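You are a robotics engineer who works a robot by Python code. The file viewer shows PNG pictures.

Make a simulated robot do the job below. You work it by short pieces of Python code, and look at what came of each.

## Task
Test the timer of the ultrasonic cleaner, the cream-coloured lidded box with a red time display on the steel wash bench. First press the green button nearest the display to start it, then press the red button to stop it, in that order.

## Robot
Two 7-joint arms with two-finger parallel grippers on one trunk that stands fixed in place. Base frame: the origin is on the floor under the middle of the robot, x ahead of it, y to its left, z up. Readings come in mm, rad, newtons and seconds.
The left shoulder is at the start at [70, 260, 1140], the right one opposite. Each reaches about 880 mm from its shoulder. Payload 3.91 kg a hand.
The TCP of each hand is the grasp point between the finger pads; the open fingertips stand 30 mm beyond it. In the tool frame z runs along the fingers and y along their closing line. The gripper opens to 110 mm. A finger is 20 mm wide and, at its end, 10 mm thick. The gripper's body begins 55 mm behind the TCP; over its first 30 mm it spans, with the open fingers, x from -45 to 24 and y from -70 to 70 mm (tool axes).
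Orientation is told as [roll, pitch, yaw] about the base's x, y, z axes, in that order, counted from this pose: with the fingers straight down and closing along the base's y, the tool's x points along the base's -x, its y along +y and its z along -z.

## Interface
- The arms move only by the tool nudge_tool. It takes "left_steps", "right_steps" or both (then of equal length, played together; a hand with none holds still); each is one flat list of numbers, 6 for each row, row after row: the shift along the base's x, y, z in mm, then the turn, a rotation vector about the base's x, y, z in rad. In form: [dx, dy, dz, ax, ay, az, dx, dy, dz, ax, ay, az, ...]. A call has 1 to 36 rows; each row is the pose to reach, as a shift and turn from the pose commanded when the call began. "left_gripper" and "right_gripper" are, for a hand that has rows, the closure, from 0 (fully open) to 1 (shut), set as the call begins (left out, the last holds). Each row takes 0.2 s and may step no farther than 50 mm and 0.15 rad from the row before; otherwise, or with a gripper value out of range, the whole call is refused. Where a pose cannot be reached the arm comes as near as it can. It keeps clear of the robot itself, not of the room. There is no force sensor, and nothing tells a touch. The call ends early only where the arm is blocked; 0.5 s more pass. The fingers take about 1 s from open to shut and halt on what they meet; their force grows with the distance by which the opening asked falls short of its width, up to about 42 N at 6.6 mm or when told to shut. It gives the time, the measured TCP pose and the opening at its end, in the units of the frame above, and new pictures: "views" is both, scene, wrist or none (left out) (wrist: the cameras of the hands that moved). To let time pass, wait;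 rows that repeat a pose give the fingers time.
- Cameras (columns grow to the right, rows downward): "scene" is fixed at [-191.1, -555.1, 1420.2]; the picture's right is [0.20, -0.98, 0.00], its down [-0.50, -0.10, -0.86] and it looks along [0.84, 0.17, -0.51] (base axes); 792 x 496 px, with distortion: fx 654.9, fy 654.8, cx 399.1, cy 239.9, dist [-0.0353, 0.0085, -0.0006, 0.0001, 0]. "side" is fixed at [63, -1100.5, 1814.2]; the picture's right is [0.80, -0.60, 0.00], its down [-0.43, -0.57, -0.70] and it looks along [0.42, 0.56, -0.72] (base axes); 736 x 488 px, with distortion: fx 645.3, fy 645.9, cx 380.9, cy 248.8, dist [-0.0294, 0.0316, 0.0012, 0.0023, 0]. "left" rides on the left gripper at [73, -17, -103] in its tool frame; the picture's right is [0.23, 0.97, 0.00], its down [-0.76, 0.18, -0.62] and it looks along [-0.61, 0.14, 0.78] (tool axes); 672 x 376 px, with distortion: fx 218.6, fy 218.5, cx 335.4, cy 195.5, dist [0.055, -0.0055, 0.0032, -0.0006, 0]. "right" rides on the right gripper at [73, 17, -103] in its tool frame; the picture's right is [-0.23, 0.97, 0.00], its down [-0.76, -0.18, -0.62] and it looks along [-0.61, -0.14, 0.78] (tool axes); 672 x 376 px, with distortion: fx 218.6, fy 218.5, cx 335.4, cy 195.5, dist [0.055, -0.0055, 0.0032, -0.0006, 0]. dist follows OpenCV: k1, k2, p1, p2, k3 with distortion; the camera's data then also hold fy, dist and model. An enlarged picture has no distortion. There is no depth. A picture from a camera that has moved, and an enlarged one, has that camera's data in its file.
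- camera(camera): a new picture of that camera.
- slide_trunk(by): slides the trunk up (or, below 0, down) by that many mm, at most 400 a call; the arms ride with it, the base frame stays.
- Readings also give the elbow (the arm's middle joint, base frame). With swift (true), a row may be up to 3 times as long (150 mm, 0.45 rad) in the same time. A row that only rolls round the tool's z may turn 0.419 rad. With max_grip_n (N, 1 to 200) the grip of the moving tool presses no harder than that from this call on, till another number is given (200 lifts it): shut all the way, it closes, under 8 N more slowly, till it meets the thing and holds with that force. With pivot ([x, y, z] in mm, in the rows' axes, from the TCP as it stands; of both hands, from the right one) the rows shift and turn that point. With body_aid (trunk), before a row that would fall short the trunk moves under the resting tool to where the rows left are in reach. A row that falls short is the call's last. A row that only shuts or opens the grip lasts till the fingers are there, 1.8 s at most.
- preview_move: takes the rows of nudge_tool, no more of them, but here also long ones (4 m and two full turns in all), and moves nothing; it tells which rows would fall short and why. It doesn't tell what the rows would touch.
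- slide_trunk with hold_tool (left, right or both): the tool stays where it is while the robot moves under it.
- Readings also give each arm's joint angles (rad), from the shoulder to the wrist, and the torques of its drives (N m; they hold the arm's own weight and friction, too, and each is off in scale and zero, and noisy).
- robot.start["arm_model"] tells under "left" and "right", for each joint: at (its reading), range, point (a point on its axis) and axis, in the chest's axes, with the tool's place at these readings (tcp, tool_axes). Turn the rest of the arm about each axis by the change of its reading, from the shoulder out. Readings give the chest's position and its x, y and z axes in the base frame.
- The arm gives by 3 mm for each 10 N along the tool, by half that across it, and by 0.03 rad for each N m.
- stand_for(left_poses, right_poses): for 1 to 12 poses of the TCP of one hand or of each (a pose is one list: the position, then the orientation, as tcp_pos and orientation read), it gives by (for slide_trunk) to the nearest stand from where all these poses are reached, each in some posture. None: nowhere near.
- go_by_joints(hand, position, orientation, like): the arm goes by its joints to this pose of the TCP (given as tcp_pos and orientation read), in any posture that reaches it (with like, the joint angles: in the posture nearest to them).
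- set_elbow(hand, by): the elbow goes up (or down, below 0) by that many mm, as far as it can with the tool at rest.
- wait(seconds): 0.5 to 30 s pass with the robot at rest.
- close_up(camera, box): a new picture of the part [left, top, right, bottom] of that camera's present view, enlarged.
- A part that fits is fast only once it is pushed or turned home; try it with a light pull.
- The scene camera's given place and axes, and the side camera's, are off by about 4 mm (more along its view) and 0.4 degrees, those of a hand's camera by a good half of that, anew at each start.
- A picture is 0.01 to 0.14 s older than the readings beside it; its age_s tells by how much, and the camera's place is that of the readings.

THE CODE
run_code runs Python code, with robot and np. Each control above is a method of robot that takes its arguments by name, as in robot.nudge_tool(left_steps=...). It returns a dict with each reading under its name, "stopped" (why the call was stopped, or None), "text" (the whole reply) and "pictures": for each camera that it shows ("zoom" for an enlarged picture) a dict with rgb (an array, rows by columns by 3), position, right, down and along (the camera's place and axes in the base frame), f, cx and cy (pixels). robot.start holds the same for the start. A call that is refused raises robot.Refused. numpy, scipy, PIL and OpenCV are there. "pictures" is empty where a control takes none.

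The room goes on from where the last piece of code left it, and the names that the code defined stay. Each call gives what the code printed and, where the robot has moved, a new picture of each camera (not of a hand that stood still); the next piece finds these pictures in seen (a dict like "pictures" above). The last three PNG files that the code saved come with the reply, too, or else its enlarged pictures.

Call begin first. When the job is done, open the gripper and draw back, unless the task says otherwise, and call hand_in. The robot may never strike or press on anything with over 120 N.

Request:
begin()

```text
The code runs in /workdir/runs/start0.
time_s: 0.0
left_tcp_pos: [523.7, -61.8, 1080.6]
left_orientation: [0.0, 0.0, 0.001]
left_gripper_width: 110.2
left_joint angles: [2.372, -0.283, -2.271, 1.307, -0.789, 0.967, -3.004]
left_joint torques: [16.18, 9.21, 1.95, -5.89, 0.11, -0.15, -0.17]
left_elbow: [331.5, 131.4, 1380.8]
right_tcp_pos: [403.1, -489.5, 1031.5]
right_orientation: [0.0, -0.001, -0.001]
right_gripper_width: 109.9
right_joint angles: [-0.302, 2.271, 0.194, 2.026, -1.087, 0.508, 2.334]
right_joint torques: [12.5, 11.67, 6.23, -3.94, -0.11, 0.09, -0.01]
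right_elbow: [172.5, -543.4, 1368.7]
trunk travel left (down, up): [-650.0, 290.0]
chest position: [0.5, 0.2, 1139.8]
chest axes: [[1.0, 0.0, -0.0002], [0.0, 1.0, 0.0003], [0.0002, -0.0003, 1.0]]
at 0 s; pictures: scene, right, left, side
```

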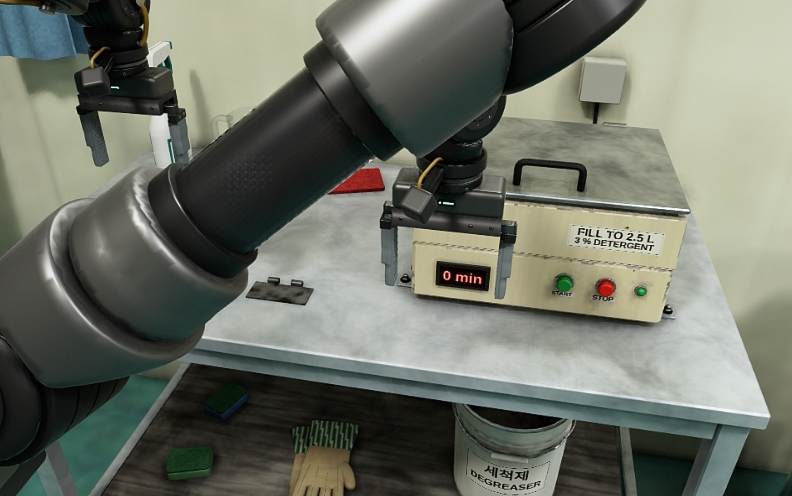

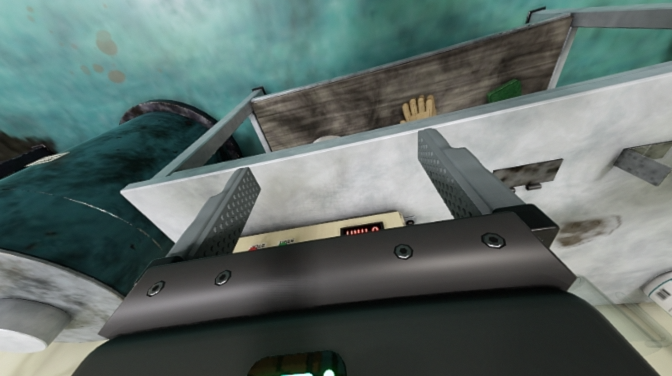

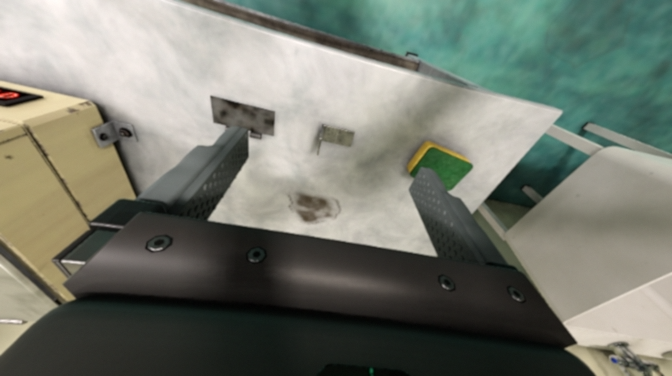

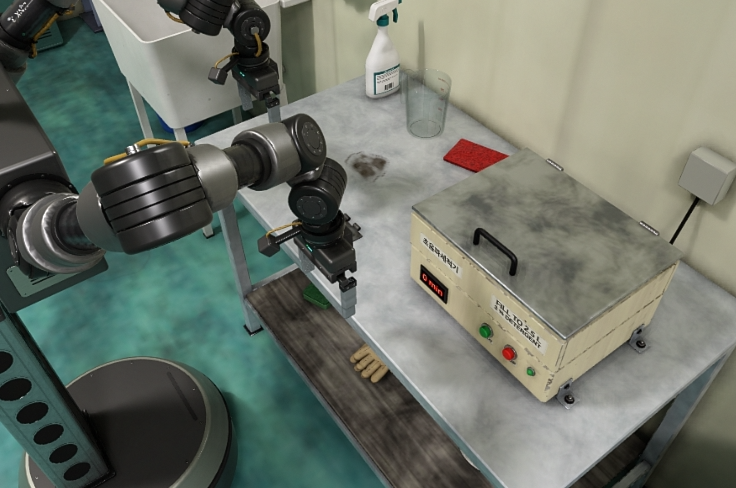

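```python
from PIL import Image
import json
r1=robot.close_up(camera="scene",box=[520,245,680,345])
r2=robot.close_up(camera="side",box=[440,285,580,395])
for r in (r1,r2):
    p=r['pictures']['zoom']; print({k:(v if k!='rgb' else v.shape) for k,v in p.items()})
print(robot.start.keys())
print(robot.start['arm_model'])
for k,p in robot.start['pictures'].items(): print(k,{k:(v if k!='rgb' else v.shape) for k,v in p.items()})
```

```text
{'position': array([-191.1, -555.1, 1420.2]), 'right': array([ 0.2007, -0.9796,  0.    ]), 'down': array([-0.503 , -0.1031, -0.8581]), 'along': array([ 0.8406,  0.1723, -0.5135]), 'f': 3202.9, 'cx': -591.9, 'cy': -22.7, 'age_s': 0.034, 'rgb': (498, 792, 3)}
{'position': array([   63. , -1100.5,  1814.2]), 'right': array([ 0.8023, -0.5969,  0.    ]), 'down': array([-0.4271, -0.5741, -0.6986]), 'along': array([ 0.4169,  0.5605, -0.7155]), 'f': 2851.7, 'cx': -202.8, 'cy': -159.8, 'age_s': 0.016, 'rgb': (486, 736, 3)}
dict_keys(['stopped', 'text', 'time_s', 'left_tcp_pos', 'left_orientation', 'left_gripper_width', 'left_joint angles', 'left_joint torques', 'left_elbow', 'right_tcp_pos', 'right_orientation', 'right_gripper_width', 'right_joint angles', 'right_joint torques', 'right_elbow', 'trunk travel left (down, up)', 'chest position', 'chest axes', 'pictures', 'arm_model'])
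{'left': {'at': [2.3719, -0.28344, -2.26998, 1.30655, -0.78889, 0.96604, -3.00371], 'range': [[-1.15192, 2.96706], [-0.40143, 2.56563], [-2.56563, 2.56563], [0.03491, 2.51327], [-1.46608, 1.46608], [-2.00713, 2.00713], [-3.00197, 3.00197]], 'point': [[69.8, 188.1, 0.0], [69.8, 260.5, 0.0], [145.7, 228.7, 78.3], [332.3, 131.9, 242.4], [460.4, -52.1, 175.0], [523.6, -60.9, 130.9], [523.6, -60.9, 75.9]], 'axis': [[0.0, -1.0, 0.0003], [-0.7183, 0.0002, 0.6957], [-0.668, 0.2795, -0.6897], [0.675, 0.6177, -0.4034], [-0.563, 0.0778, -0.8228], [0.1373, 0.9905, -0.0003], [-0.0002, 0.0003, 1.0]], 'slides': [False, False, False, False, False, False, False], 'tcp': [523.7, -60.9, -59.1], 'tool_axes': [[-1.0, -0.0001, -0.0002], [-0.0001, 1.0, -0.0003], [0.0002, -0.0003, -1.0]]}, 'right': {'at': [-0.30124, 2.27102, 0.19391, 2.02685, -1.08769, 0.50737, 2.33385], 'range': [[-1.15192, 2.96706], [-0.40143, 2.56563], [-2.56563, 2.56563], [0.03491, 2.51327], [-1.46608, 1.46608], [-2.00713, 2.00713], [-3.00197, 3.00197]], 'point': [[69.8, -187.5, 0.1], [69.8, -259.8, 0.2], [91.5, -346.6, 70.0], [172.6, -545.3, 228.4], [376.1, -460.9, 149.3], [402.1, -488.2, 81.5], [402.1, -488.2, 26.5]], 'axis': [[0.0, -1.0, 0.0003], [-0.955, 0.0001, 0.2966], [0.1911, -0.7646, 0.6156], [0.0385, 0.6325, 0.7736], [0.6036, -0.6317, 0.4864], [0.7232, 0.6907, -0.0003], [0.0002, -0.0006, -1.0]], 'slides': [False, False, False, False, False, False, False], 'tcp': [402.2, -488.3, -108.5], 'tool_axes': [[-1.0, 0.0006, -0.0002], [0.0006, 1.0, -0.0006], [0.0002, -0.0006, -1.0]]}}
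scene {'position': array([-191.1, -555.1, 1420.2]), 'right': array([ 0.2007, -0.9796,  0.    ]), 'down': array([-0.503 , -0.1031, -0.8581]), 'along': array([ 0.8406,  0.1723, -0.5135]), 'f': 654.9, 'cx': 399.1, 'cy': 239.9, 'fy': 654.8, 'dist': array([-0.0353,  0.0085, -0.0006,  0.0001,  0.    ]), 'model': 'radial', 'age_s': 0.034, 'rgb': (496, 792, 3)}
right {'position': array([ 329.4, -471.5, 1134. ]), 'right': array([2.279e-01, 9.737e-01, 8.000e-04]), 'down': array([ 0.7628, -0.179 ,  0.6214]), 'along': array([ 0.6052, -0.141 , -0.7835]), 'f': 218.6, 'cx': 335.4, 'cy': 195.5, 'fy': 218.5, 'dist': array([ 0.055 , -0.0055,  0.0032, -0.0006,  0.    ]), 'model': 'radial', 'age_s': 0.025, 'rgb': (376, 672, 3)}
left {'position': array([ 450.7,  -78.7, 1182.2]), 'right': array([-2.272e-01,  9.738e-01,  5.000e-04]), 'down': array([0.7611, 0.1772, 0.6239]), 'along': array([ 0.6076,  0.1421, -0.7814]), 'f': 218.6, 'cx': 335.4, 'cy': 195.5, 'fy': 218.5, 'dist': array([ 0.055 , -0.0055,  0.0032, -0.0006,  0.    ]), 'model': 'radial', 'age_s': 0.025, 'rgb': (376, 672, 3)}
side {'position': array([   63. , -1100.5,  1814.2]), 'right': array([ 0.8023, -0.5969,  0.    ]), 'down': array([-0.4271, -0.5741, -0.6986]), 'along': array([ 0.4169,  0.5605, -0.7155]), 'f': 645.3, 'cx': 380.9, 'cy': 248.8, 'fy': 645.9, 'dist': array([-0.0294,  0.0316,  0.0012,  0.0023,  0.    ]), 'model': 'radial', 'age_s': 0.016, 'rgb': (488, 736, 3)}
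at 0 s; pictures: 002_zoom.png, 003_zoom.png
```

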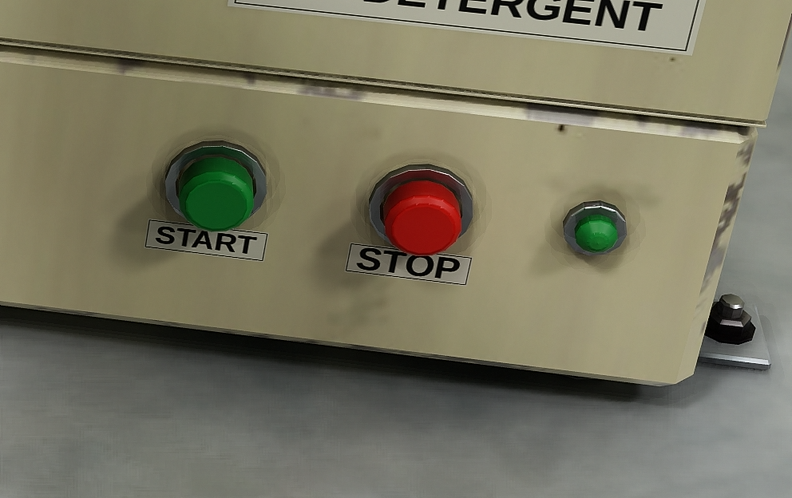

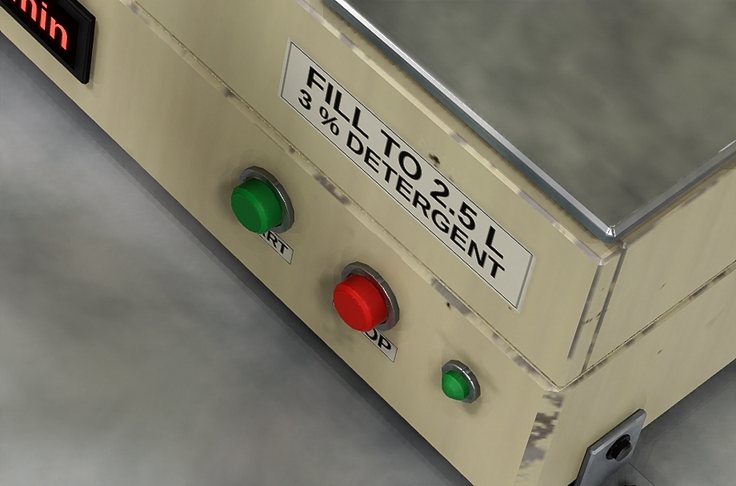

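```python
import cv2
def ray(p,u,v):
    if 'dist' in p:
        K=np.array([[p['f'],0,p['cx']],[0,p.get('fy',p['f']),p['cy']],[0,0,1]])
        x,y=cv2.undistortPoints(np.array([[[u,v]]],float),K,np.array(p['dist']))[0,0]
    else:
        x=(u-p['cx'])/p['f'];y=(v-p['cy'])/p['f']
    d=p['along']+x*p['right']+y*p['down']
    return np.array(p['position'],float),d/np.linalg.norm(d)
def tri(*rs):
    A=np.zeros((3,3));b=np.zeros(3)
    for o,d in rs:
        M=np.eye(3)-np.outer(d,d);A+=M;b+=M@o
    X=np.linalg.solve(A,b)
    return X,[round(float(np.linalg.norm(np.cross(X-o,d))),1) for o,d in rs]
def proj(p,X):
    d=np.array(X)-p['position'];c=np.array([d@p['right'],d@p['down'],d@p['along']])
    if 'dist' in p:
        K=np.array([[p['f'],0,p['cx']],[0,p.get('fy',p['f']),p['cy']],[0,0,1]])
        return cv2.projectPoints(c[None],np.zeros(3),np.zeros(3),K,np.array(p['dist']))[0][0,0]
    return np.array([p['cx']+p['f']*c[0]/c[2],p['cy']+p['f']*c[1]/c[2]])
z1=r1['pictures']['zoom'];z2=r2['pictures']['zoom']
for n,a,b in [('green',(217,204),(250,209)),('red',(423,227),(353,306)),('lamp',(597,237),(452,386)),('label br',(697,55),(519,311)),('stop br',(470,285),(393,363)),('start br',(264,262),(290,264))]:
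    print(n,tri(ray(z1,*a),ray(z2,*b)))
S=robot.start['pictures']
for n,a,b in [('disp',(462,277),(434,284)),('lidFR',(689,210),(566,337)),('benchFR',(770,418),(497,488)),('bolt',(669,308),(570,398)),('dispBR',(489,292),(446,304)),('dispTL',(436,261),(421,265))]:
    print(n,tri(ray(S['scene'],*a),ray(S['side'],*b)))
```

```text
green (array([ 642.97571264, -636.00719784,  859.694305  ]), [0.8, 0.8])
red (array([ 642.97310076, -696.64021917,  859.77426957]), [0.8, 0.8])
lamp (array([ 647.37582361, -747.36296626,  860.12089628]), [1.0, 1.0])
label br (array([ 651.56423579, -763.3506329 ,  924.67644332]), [0.3, 0.3])
stop br (array([ 652.20859136, -715.41071872,  833.96866963]), [1.2, 1.2])
start br (array([ 653.23351872, -653.93135745,  832.99409412]), [1.1, 1.1])
disp (array([ 654.09932141, -482.59893273,  847.19607123]), [1.7, 1.7])
lidFR (array([ 656.71993638, -786.64759286,  997.62560728]), [0.9, 0.9])
benchFR (array([ 451.63120015, -871.20550077,  844.74398602]), [13.8, 13.8])
bolt (array([ 704.15384415, -807.2956255 ,  799.30101496]), [0.9, 0.9])
dispBR (array([ 650.42978769, -525.65067272,  828.16650861]), [0.8, 0.8])
dispTL (array([ 651.92697754, -442.26569099,  871.45773536]), [3.2, 3.2])
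at 0 s; pictures: none, as the robot has not moved
```

```python
from scipy.spatial.transform import Rotation as Rot
R0=np.diag([-1.,1,-1])
def Rof(o): return Rot.from_euler('xyz',o).as_matrix()@R0
G=np.array([643,-636,859.7]);RD=np.array([643,-696.6,859.8])
cur=np.array(robot.start['right_tcp_pos'])
pre=np.array([540,-636,885.])
def rows(d,rv,n): 
    return [float(x) for i in range(1,n+1) for x in np.r_[np.array(d)*i/n,np.array(rv)*i/n]]
rv=[0,-np.pi/3,0]
st=rows(pre-cur,rv,14)
st2=st+list(np.r_[np.array([620,-636,866])-cur,rv])+list(np.r_[np.array([580,-697,866])-cur,rv])+list(np.r_[np.array([620,-697,866])-cur,rv])
r=robot.preview_move(right_steps=[float(x) for x in st2]);print(r['text'])
# bench height
for n,a,b in [('foot',(672,318),(575,406)),('redsponge',(384,189),(507,156))]:
    print(n,tri(ray(S['scene'],*a),ray(S['side'],*b)))
for z in (780,790,800):
    for uv in [(770,418),(400,365),(200,338)]:
        o,d=ray(S['scene'],*uv);print(z,uv,(o+d*(z-o[2])/d[2]).round())
    for uv in [(497,488),(350,318)]:
        o,d=ray(S['side'],*uv);print(z,'side',uv,(o+d*(z-o[2])/d[2]).round())
```

```text
every row is in reach
foot (array([ 713.45518782, -817.71184959,  774.88945759]), [0.0, 0.0])
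redsponge (array([1110.64057186, -240.99213218,  776.38740287]), [23.2, 23.2])
780 (770, 418) [ 506. -912.  780.]
780 (400, 365) [ 512. -412.  780.]
780 (200, 338) [ 510. -101.  780.]
780 side (497, 488) [ 490. -846.  780.]
780 side (350, 318) [ 498. -410.  780.]
790 (770, 418) [ 495. -906.  790.]
790 (400, 365) [ 501. -414.  790.]
790 (200, 338) [ 499. -108.  790.]
790 side (497, 488) [ 486. -848.  790.]
790 side (350, 318) [ 494. -417.  790.]
800 (770, 418) [ 484. -901.  800.]
800 (400, 365) [ 490. -417.  800.]
800 (200, 338) [ 488. -115.  800.]
800 side (497, 488) [ 482. -851.  800.]
800 side (350, 318) [ 490. -423.  800.]
at 0 s; pictures: scene, side
```

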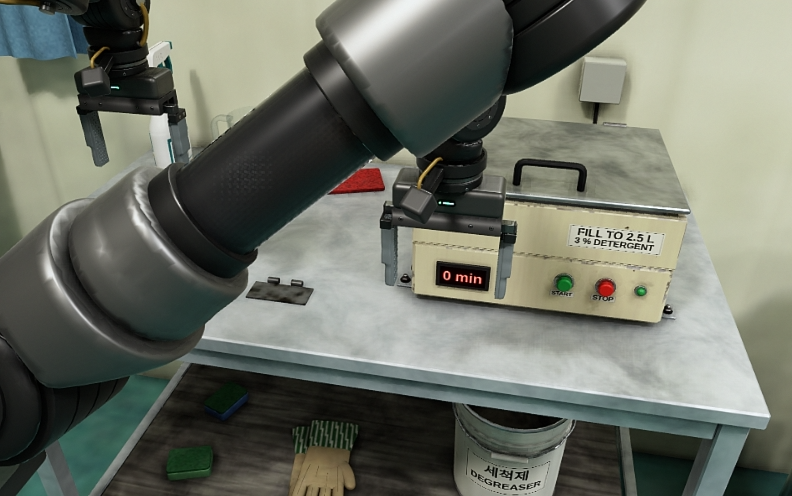

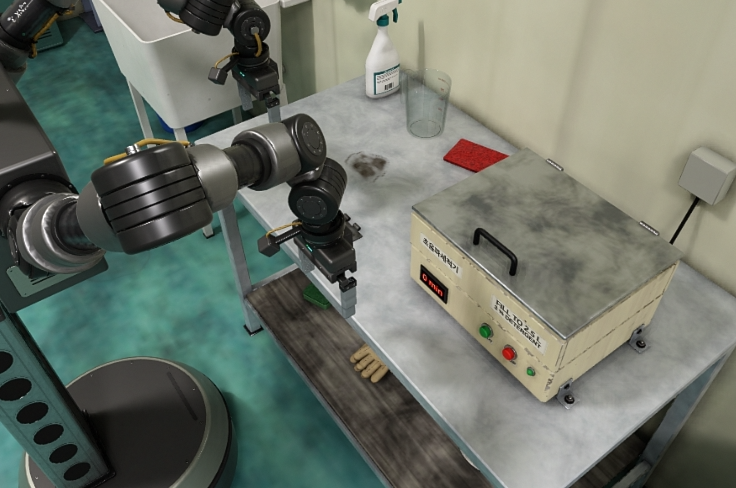

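```python
r=robot.nudge_tool(right_steps=st,right_gripper=1.0,views='none');print(r['text'])
cmd=pre.copy()
```

```text
time_s: 3.3
left_tcp_pos: [524.4, -62.9, 1079.6]
left_orientation: [0.001, 0.0, 0.001]
left_gripper_width: 110.2
left_joint angles: [2.372, -0.284, -2.271, 1.306, -0.789, 0.967, -3.004]
left_joint torques: [16.62, 8.58, 2.32, -5.8, 0.08, 0.01, -0.24]
left_elbow: [331.6, 129.0, 1380.9]
right_tcp_pos: [539.2, -636.5, 882.9]
right_orientation: [0.004, -1.047, -0.004]
right_gripper_width: 0.1
right_joint angles: [0.096, 1.56, -0.553, 1.67, -0.068, -0.105, 1.569]
right_joint torques: [9.73, 19.3, 8.75, 0.28, 1.83, 0.02, 0.05]
right_elbow: [96.4, -639.5, 1123.0]
right joints allow a turn about the tool's z of: [1.396, -4.538]
trunk travel left (down, up): [-650.0, 290.0]
chest position: [0.7, -0.6, 1139.2]
chest axes: [[1.0, 0.0, -0.0003], [0.0, 1.0, 0.0009], [0.0003, -0.0009, 1.0]]
at 3 s; pictures: scene, right, side
```

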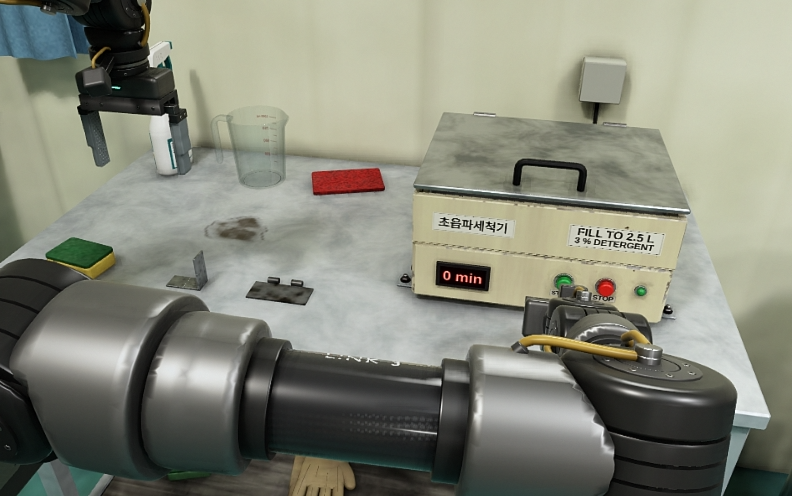

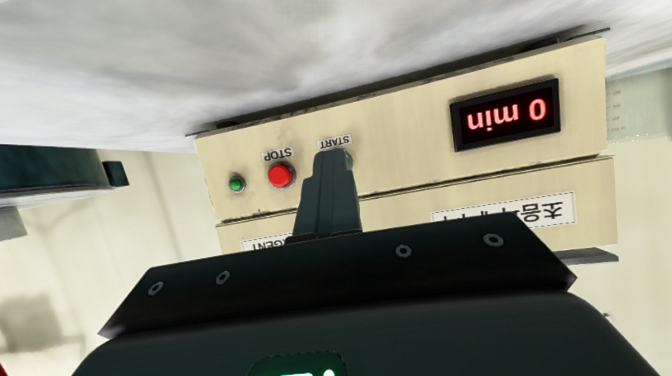

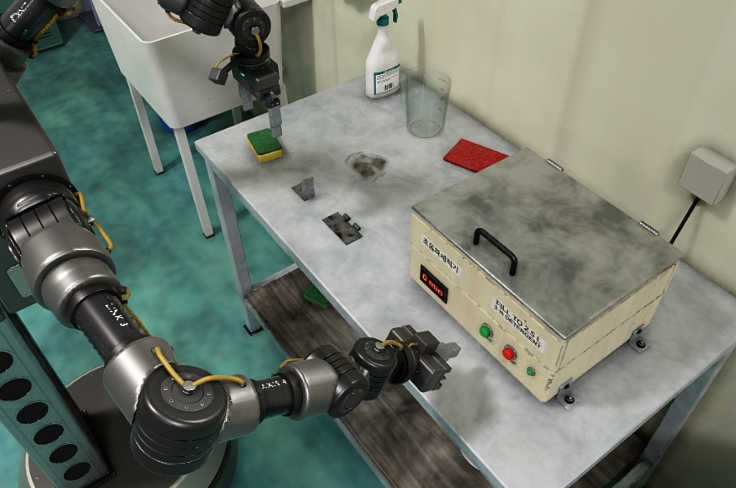

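```python
w1=robot.close_up(camera="right",box=[215,115,385,215])['pictures']['zoom']
s1=robot.close_up(camera="side",box=[415,305,545,391])['pictures']['zoom']
P=np.array(r['right_tcp_pos']);R=Rof(r['right_orientation']);print(R)
for n,X in [('G',G),('R',RD),('lamp',[647.4,-747.4,860.1])]: print(n,proj(w1,X),proj(s1,X))
for x in(-10,10):
    for y in (-10,10):
        X=P+R@np.array([x,y,30]);print(x,y,X.round(1),proj(w1,X).round(),proj(s1,X).round())
```

```text
[[-5.00167073e-01  5.36287834e-04  8.65928756e-01]
 [ 2.00067896e-03  9.99997855e-01  5.36287834e-04]
 [-8.65926611e-01  2.00067896e-03 -5.00167073e-01]]
G [490.98325972 138.01835892] [386.75914861 151.96063639]
R [281.99826692 182.84482562] [518.47751514 275.83622   ]
lamp [126.03153264 217.91929246] [645.26562216 377.83164753]
-10 -10 [ 570.2 -646.5  876.5] [423. 222.] [244. 253.]
-10 10 [ 570.2 -626.5  876.6] [526. 201.] [202. 211.]
10 -10 [ 560.2 -646.5  859.2] [394. 129.] [215. 301.]
10 10 [ 560.2 -626.5  859.3] [505. 105.] [174. 259.]
at 3 s; pictures: 008_zoom.png, 009_zoom.png
```

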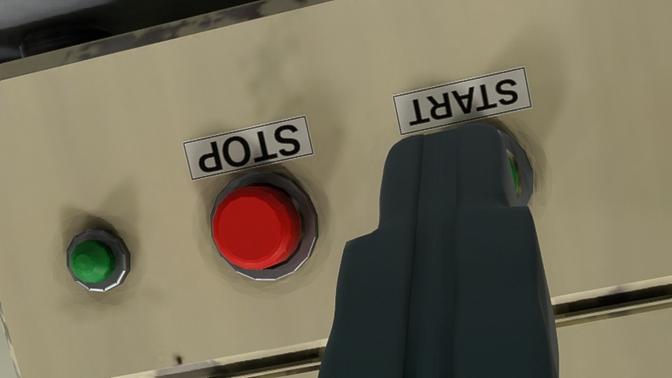

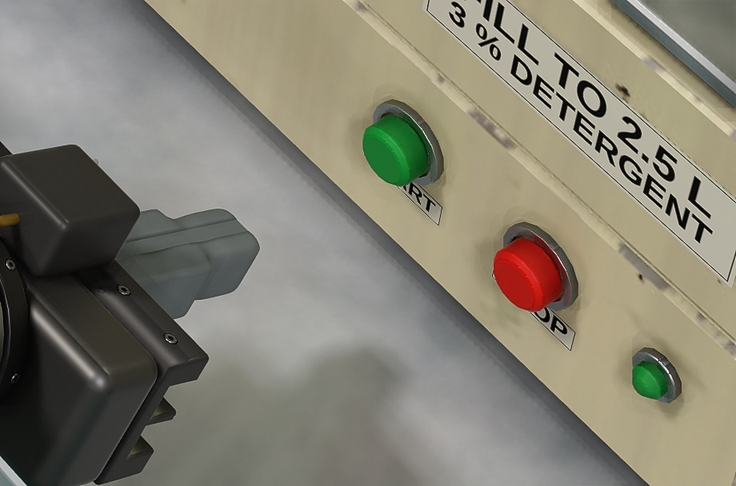

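```python
def goto(t,step=20,views='none',hold=0,**k):
    global cmd
    t=np.array(t,float);d=t-cmd
    n=max(1,int(np.ceil(np.linalg.norm(d)/step)))
    s=rows(d,[0,0,0],n); s+=s[-6:]*hold
    r=robot.nudge_tool(right_steps=s,views=views,**k)
    cmd=t.copy()
    print('cmd',t,'tcp',r['right_tcp_pos'],r['right_orientation'],'stopped',r['stopped'],'t',r['time_s'],'tq',r['right_joint torques'])
    return r
def zoom_at(cam,X,hw,hh):
    p=robot.camera(camera=cam)['pictures'][cam];u,v=proj(p,X)
    return robot.close_up(camera=cam,box=[int(u-hw),int(v-hh),int(u+hw),int(v+hh)])['pictures']['zoom']
W=[w1]
mid=np.array([643,-670,868])
for i,t in enumerate([(560,-580,900),(570,-668,920),(560,-760,900)]):
    r=goto(t,hold=1)
    w=zoom_at('right',mid,85,48);W.append(w)
    Image.fromarray(w['rgb']).save(f'w{i}.png')
```

```text
cmd [ 560. -580.  900.] tcp [558.5, -579.5, 899.0] [0.002, -1.047, -0.004] stopped None t 4.6 tq [11.14, 16.96, 9.35, 0.79, 1.69, 0.1, -0.03]
cmd [ 570. -668.  920.] tcp [568.7, -668.9, 917.4] [0.004, -1.047, -0.004] stopped None t 6.1 tq [11.44, 18.47, 10.03, 0.03, 1.65, 0.11, -0.04]
cmd [ 560. -760.  900.] tcp [559.1, -759.7, 898.6] [0.004, -1.047, -0.004] stopped None t 7.7 tq [10.95, 19.7, 8.35, 1.28, 1.72, 0.22, 0.02]
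at 8 s; pictures: scene, right, side, w0.png, w1.png, w2.png
```

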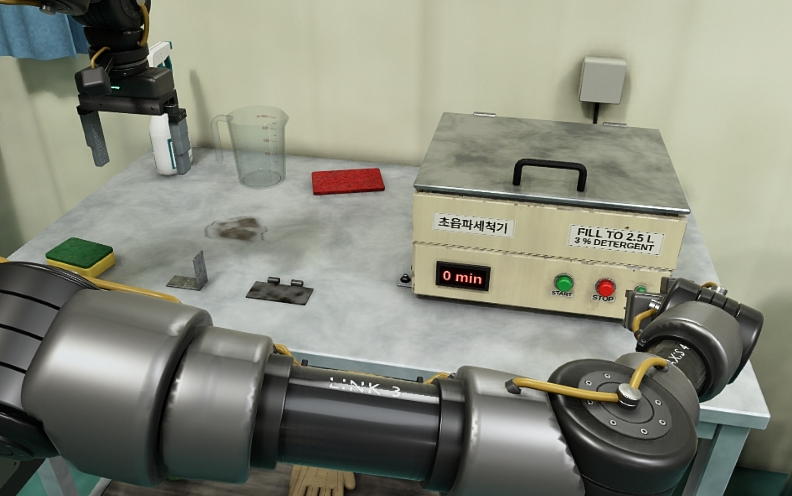

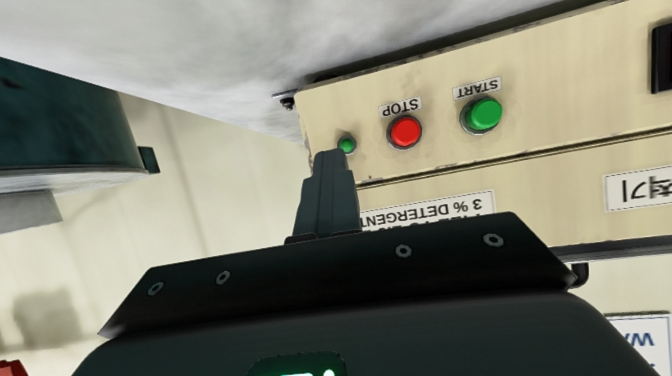

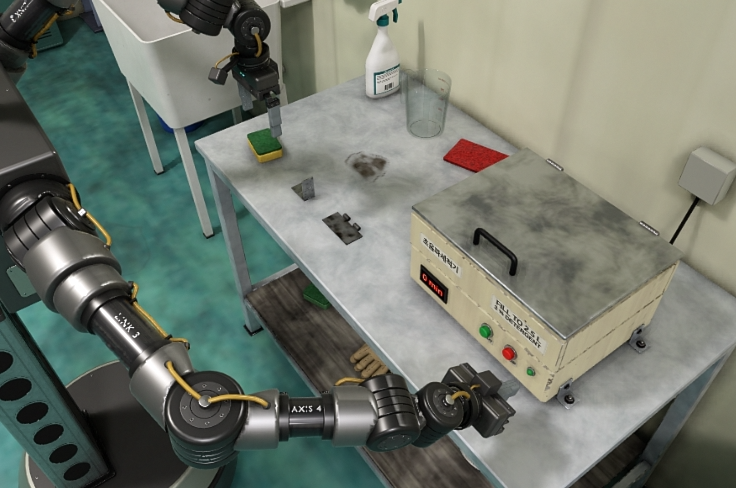

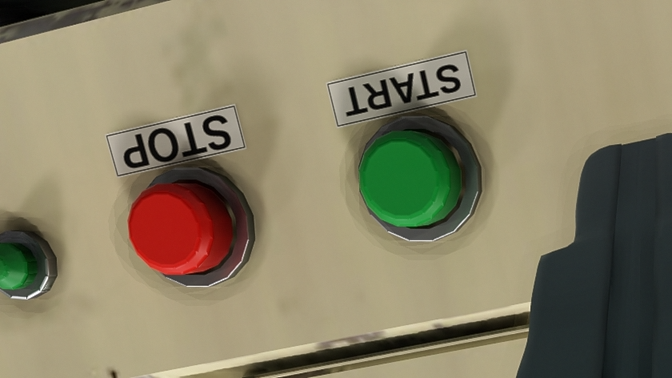

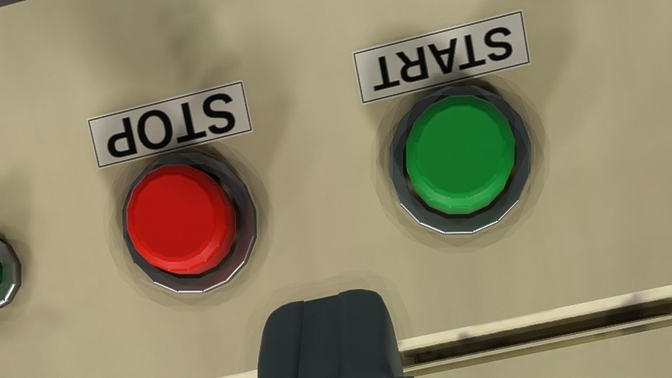

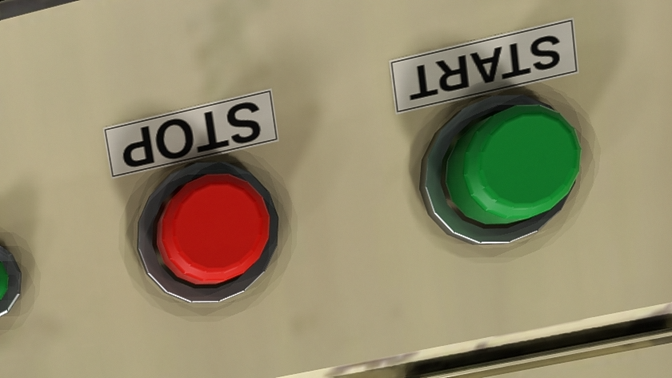

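```python
obs={'G':[None,(401,176),(461,149),(528,155)],'R':[(251,227),(166,226),(176,216),(219,224)],
'stopA':[(183,143),(107,136),(88,120),(105,128)],'stopB':[(313,152),(245,148),(251,130),(277,140)],
'startA':[(393,96),(327,84),(353,53),(390,61)],'startB':[(531,106),(475,96),(529,63),(577,72)]}
E={}
for n,l in obs.items():
    E[n],res=tri(*[ray(w,*uv) for w,uv in zip(W,l) if uv]);print(n,E[n].round(1),res)
print([w['position'] for w in W])
```

```text
G [ 622.8 -642.6  870. ] [0.2, 0.4, 0.3]
R [ 623.2 -701.9  870.1] [1.0, 0.5, 0.8, 0.5]
stopA [ 635.2 -720.   843.9] [0.9, 0.1, 1.0, 0.4]
stopB [ 635.4 -684.8  854.1] [1.2, 0.3, 1.1, 0.7]
startA [ 635.5 -660.1  843.9] [1.2, 0.4, 1.1, 0.4]
startB [ 635.3 -624.8  854.3] [1.2, 0.4, 1.1, 0.7]
[array([ 412.9, -619. ,  872.6]), array([ 433.2, -561.9,  887.6]), array([ 441.1, -651.8,  906. ]), array([ 432.3, -743.4,  886.9])]
at 8 s; pictures: none, as the robot has not moved
```

```python
G=E['G'];RD=E['R']
print(proj(s1,G),proj(s1,RD))
r=goto((560,-642.5,879),step=25)
r=goto((586,-642.5,879),step=10,hold=1)
s=robot.close_up(camera="side",box=[425,295,555,381])['pictures']['zoom']
w=robot.close_up(camera="right",box=[245,105,415,205])['pictures']['zoom']
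print(proj(w,G))
```

```text
[358.06018077 176.03012167] [489.22784591 299.48000843]
cmd [ 560.  -642.5  879. ] tcp [559.4, -642.7, 879.7] [0.002, -1.047, -0.006] stopped None t 9.1 tq [11.56, 18.85, 9.45, 0.52, 1.65, 0.19, -0.03]
cmd [ 586.  -642.5  879. ] tcp [586.5, -642.8, 878.7] [0.004, -1.047, -0.004] stopped None t 10.2 tq [11.71, 17.54, 9.33, 1.66, 1.8, 0.1, -0.11]
[370.61697489 246.19911743]
at 10 s; pictures: scene, right, side, 022_zoom.png, 023_zoom.png
```

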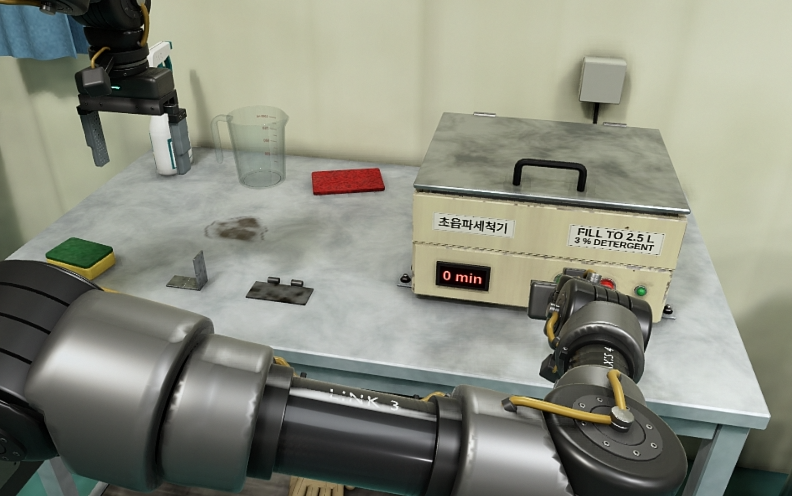

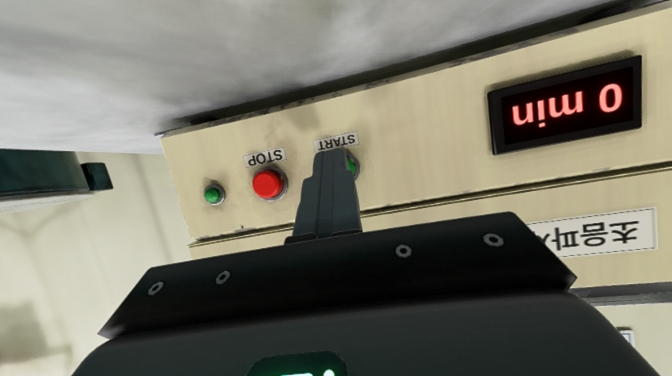

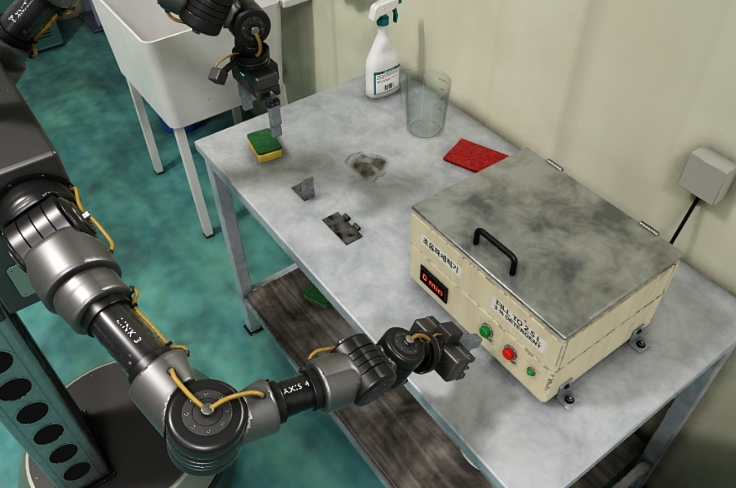

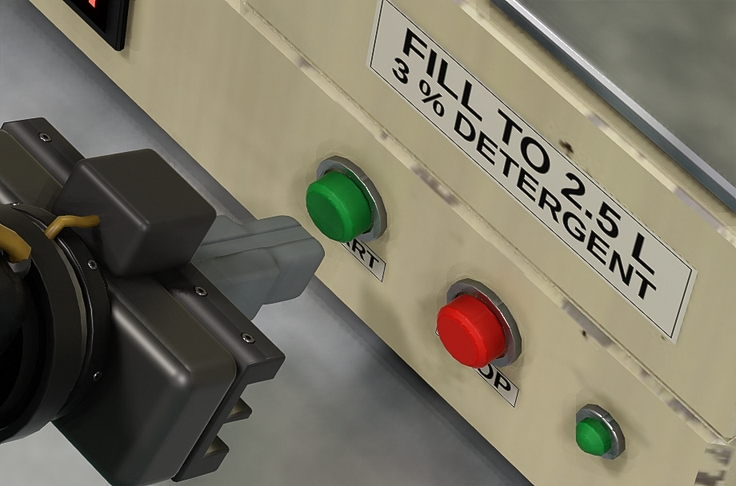

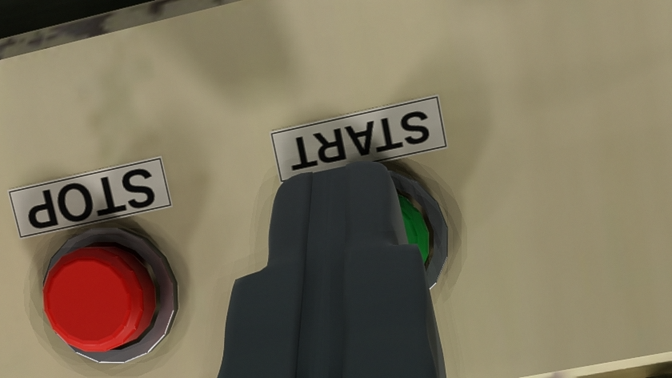

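```python
r=goto((594,-641.5,879),step=4)
r=goto((601,-641.5,879),step=2,hold=1)
s=robot.close_up(camera="side",box=[415,255,555,381])['pictures']['zoom']
w=robot.close_up(camera="right",box=[245,105,415,205])['pictures']['zoom']
```

```text
cmd [ 594.  -641.5  879. ] tcp [594.3, -641.5, 879.5] [0.004, -1.047, -0.004] stopped None t 11.2 tq [12.02, 17.21, 9.67, 2.13, 1.71, 0.17, -0.07]
cmd [ 601.  -641.5  879. ] tcp [599.5, -640.9, 877.8] [0.002, -1.047, -0.004] stopped None t 12.3 tq [13.11, 17.0, 9.92, 1.89, 1.98, 0.17, 0.01]
at 12 s; pictures: scene, right, side, 027_zoom.png, 028_zoom.png
```

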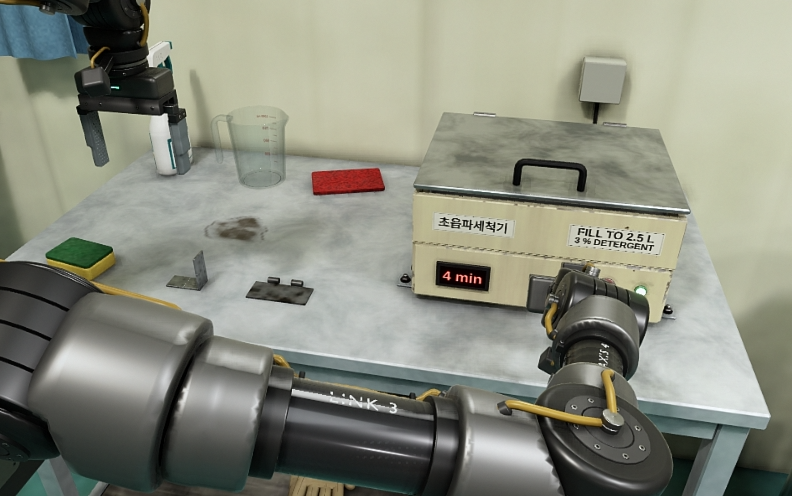

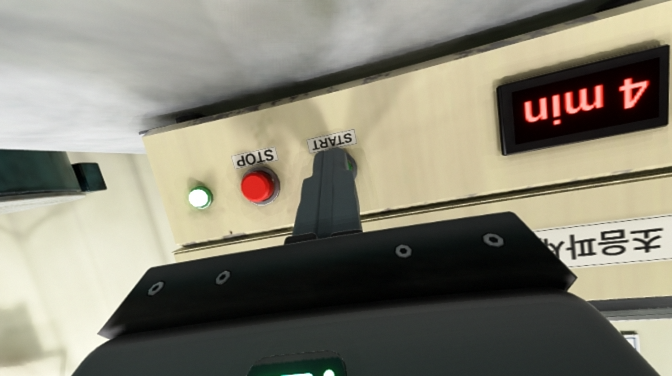

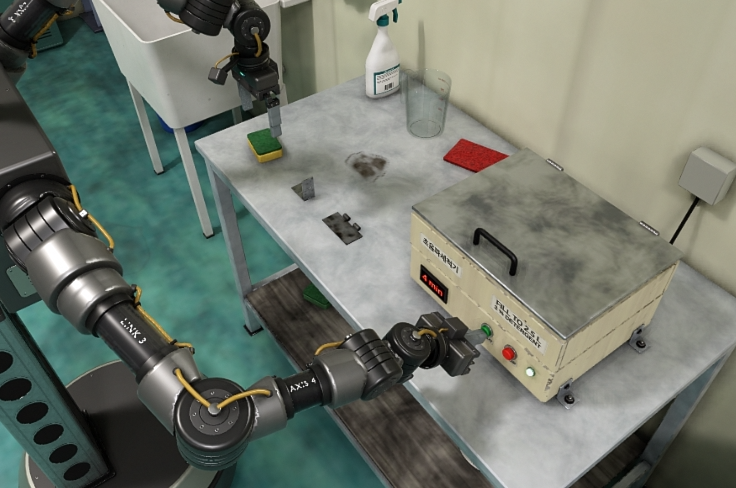

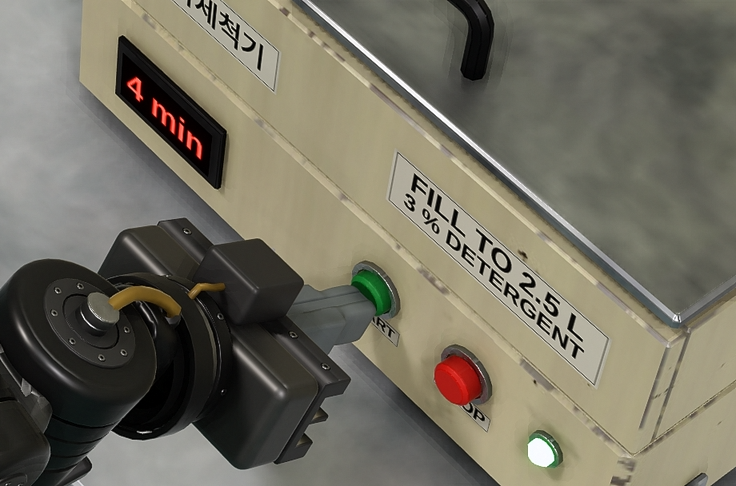

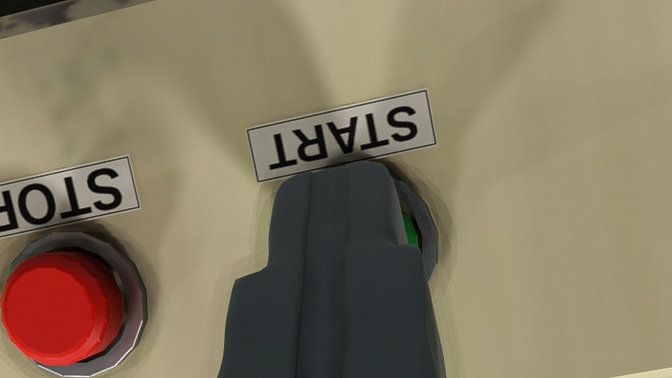

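```python
r=goto((570,-641.5,879),step=10)
r=goto((570,-701,880),step=20)
r=goto((587,-701,880),step=8,hold=1)
s=robot.close_up(camera="side",box=[415,255,565,401])['pictures']['zoom']
```

```text
cmd [ 570.  -641.5  879. ] tcp [569.8, -640.1, 879.1] [0.004, -1.047, -0.004] stopped None t 13.5 tq [11.64, 18.28, 9.44, 0.8, 1.71, 0.15, 0.01]
cmd [ 570. -701.  880.] tcp [571.8, -700.2, 879.3] [0.004, -1.047, -0.004] stopped None t 14.7 tq [10.92, 19.87, 9.01, 1.22, 1.76, 0.19, 0.03]
cmd [ 587. -701.  880.] tcp [587.6, -700.3, 880.5] [0.004, -1.047, -0.004] stopped None t 15.6 tq [12.06, 18.28, 8.66, 1.11, 1.58, 0.22, -0.04]
at 16 s; pictures: scene, right, side, 033_zoom.png
```

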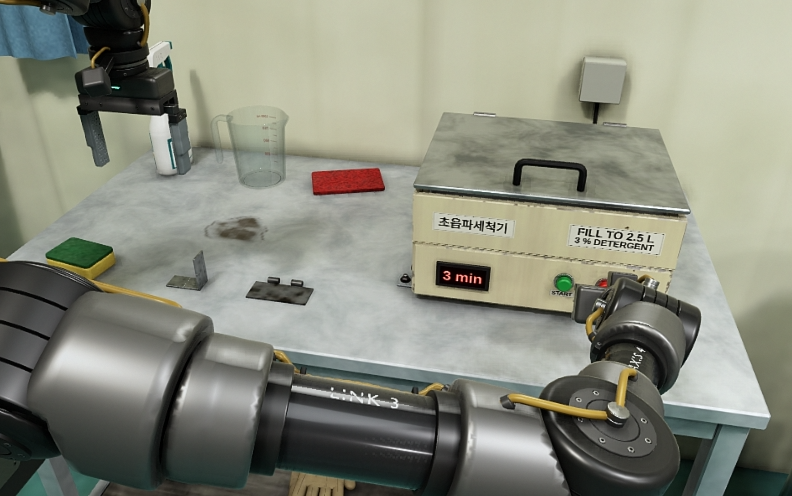

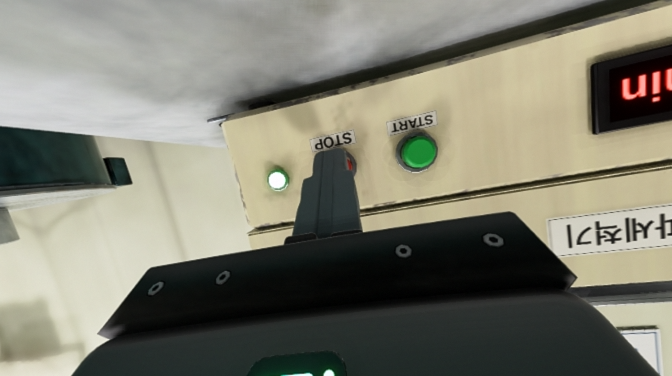

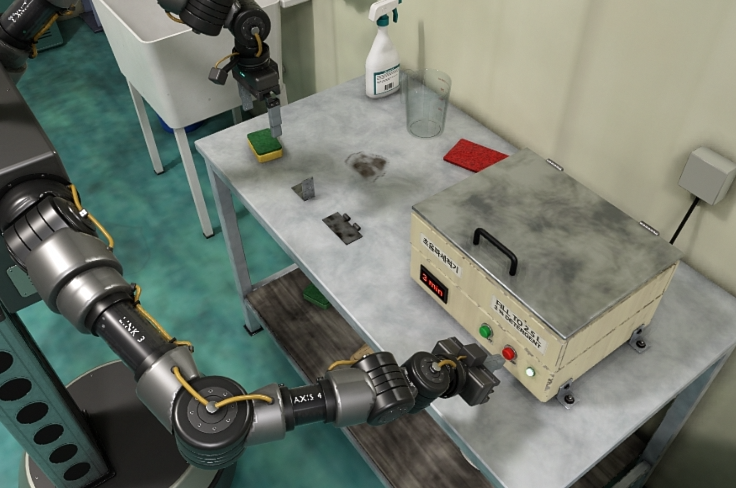

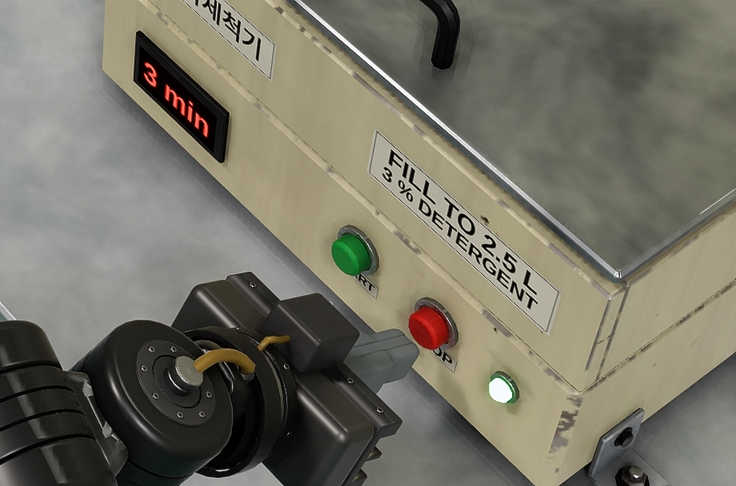

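```python
r=goto((602,-701,880),step=4,hold=1)
s=robot.close_up(camera="side",box=[415,255,565,401])['pictures']['zoom']
```

```text
cmd [ 602. -701.  880.] tcp [601.1, -700.3, 878.9] [0.003, -1.042, -0.005] stopped None t 17.0 tq [13.74, 17.8, 9.88, 2.65, 2.21, 0.57, -0.01]
at 17 s; pictures: scene, right, side, 036_zoom.png
```

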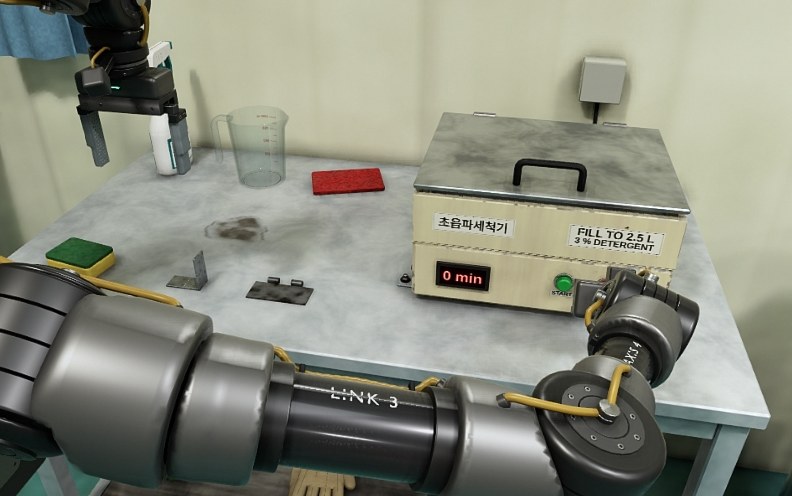

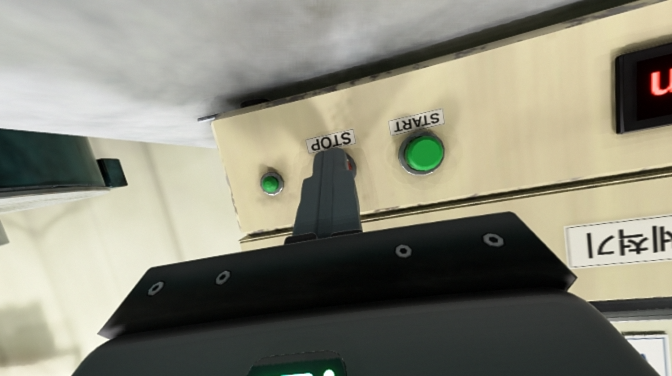

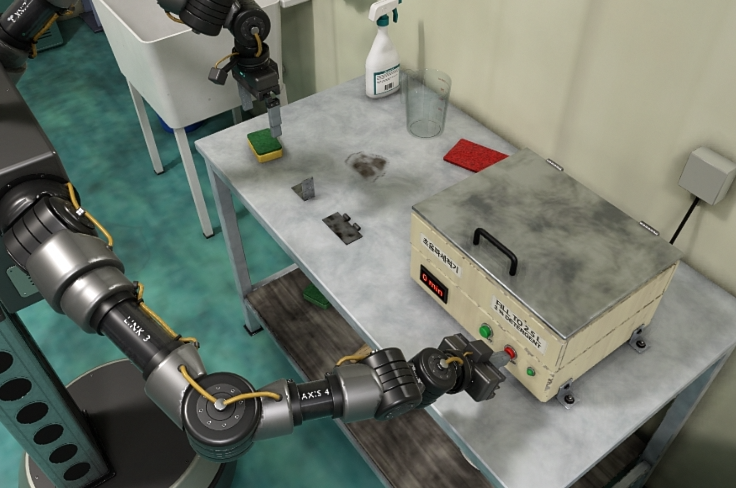

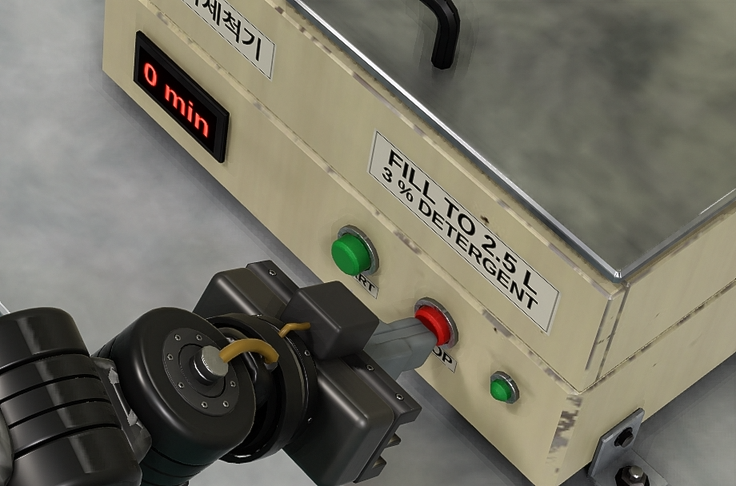

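```python
r=goto((560,-701,882),step=12)
r=goto((470,-680,960),step=25)
r=robot.nudge_tool(right_steps=[0.]*6,right_gripper=0.0)
r=robot.wait(seconds=3);print(r['text'])
s=robot.close_up(camera="scene",box=[390,150,710,350])['pictures']['zoom']
```

```text
cmd [ 560. -701.  882.] tcp [560.5, -700.5, 880.9] [0.003, -1.044, -0.003] stopped None t 18.3 tq [10.09, 20.03, 9.07, 0.95, 1.76, 0.16, -0.02]
cmd [ 470. -680.  960.] tcp [468.6, -678.7, 961.4] [0.001, -1.044, -0.005] stopped None t 19.8 tq [7.29, 18.57, 6.72, -2.91, 1.59, -0.14, -0.08]
time_s: 24.1
left_tcp_pos: [525.2, -61.5, 1080.7]
left_orientation: [0.0, 0.0, 0.001]
left_gripper_width: 110.2
left_joint angles: [2.37, -0.283, -2.269, 1.309, -0.789, 0.962, -3.002]
left_joint torques: [16.59, 8.35, 2.62, -6.48, 0.05, -0.09, -0.18]
left_elbow: [333.4, 131.7, 1383.2]
right_tcp_pos: [469.4, -680.6, 959.7]
right_orientation: [0.006, -1.045, -0.008]
right_gripper_width: 110.0
right_joint angles: [0.063, 1.95, -0.904, 1.759, 0.34, 0.031, 1.831]
right_joint torques: [7.98, 19.13, 6.53, -2.88, 1.67, -0.16, -0.03]
right_elbow: [82.4, -619.4, 1257.3]
trunk travel left (down, up): [-650.0, 290.0]
chest position: [-0.1, -0.4, 1141.5]
chest axes: [[1.0, 0.0, -0.0001], [0.0, 1.0, 0.0004], [0.0001, -0.0004, 1.0]]
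at 24 s; pictures: scene, right, side, 042_zoom.png
```

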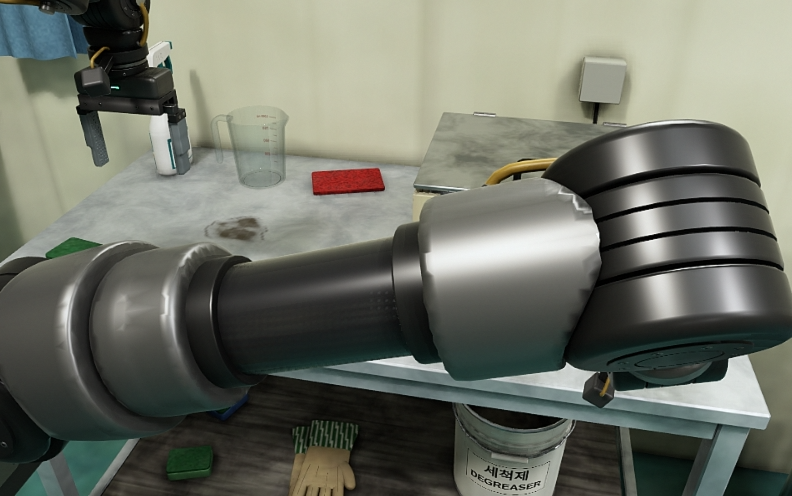

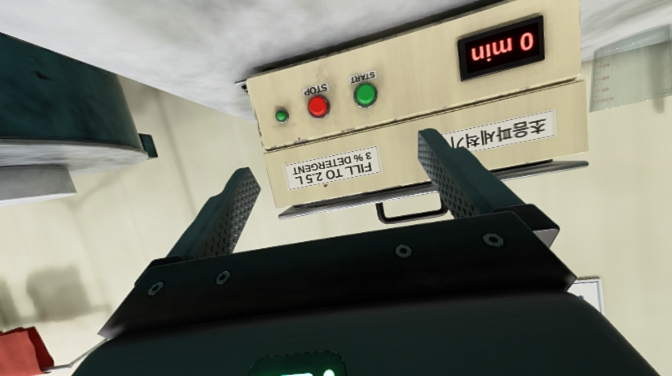

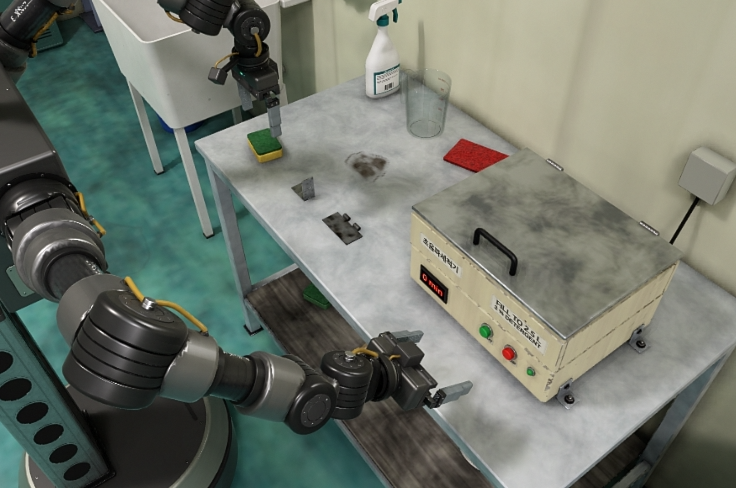

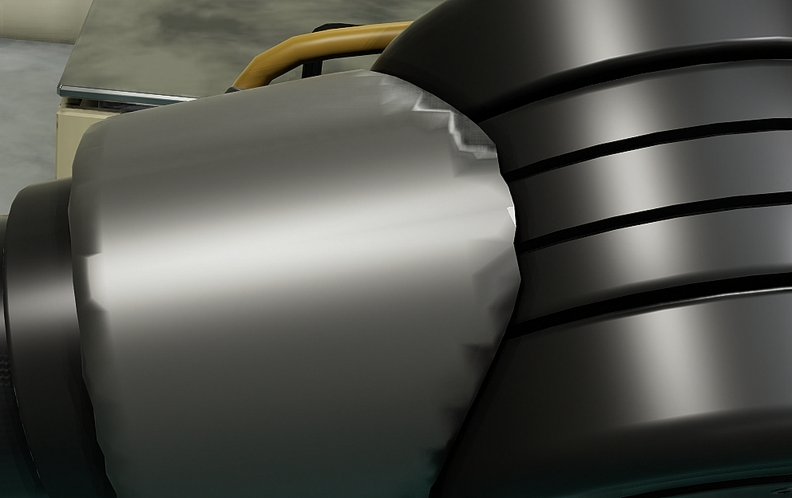

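Request:
hand_in()

```text
Handed in.
```

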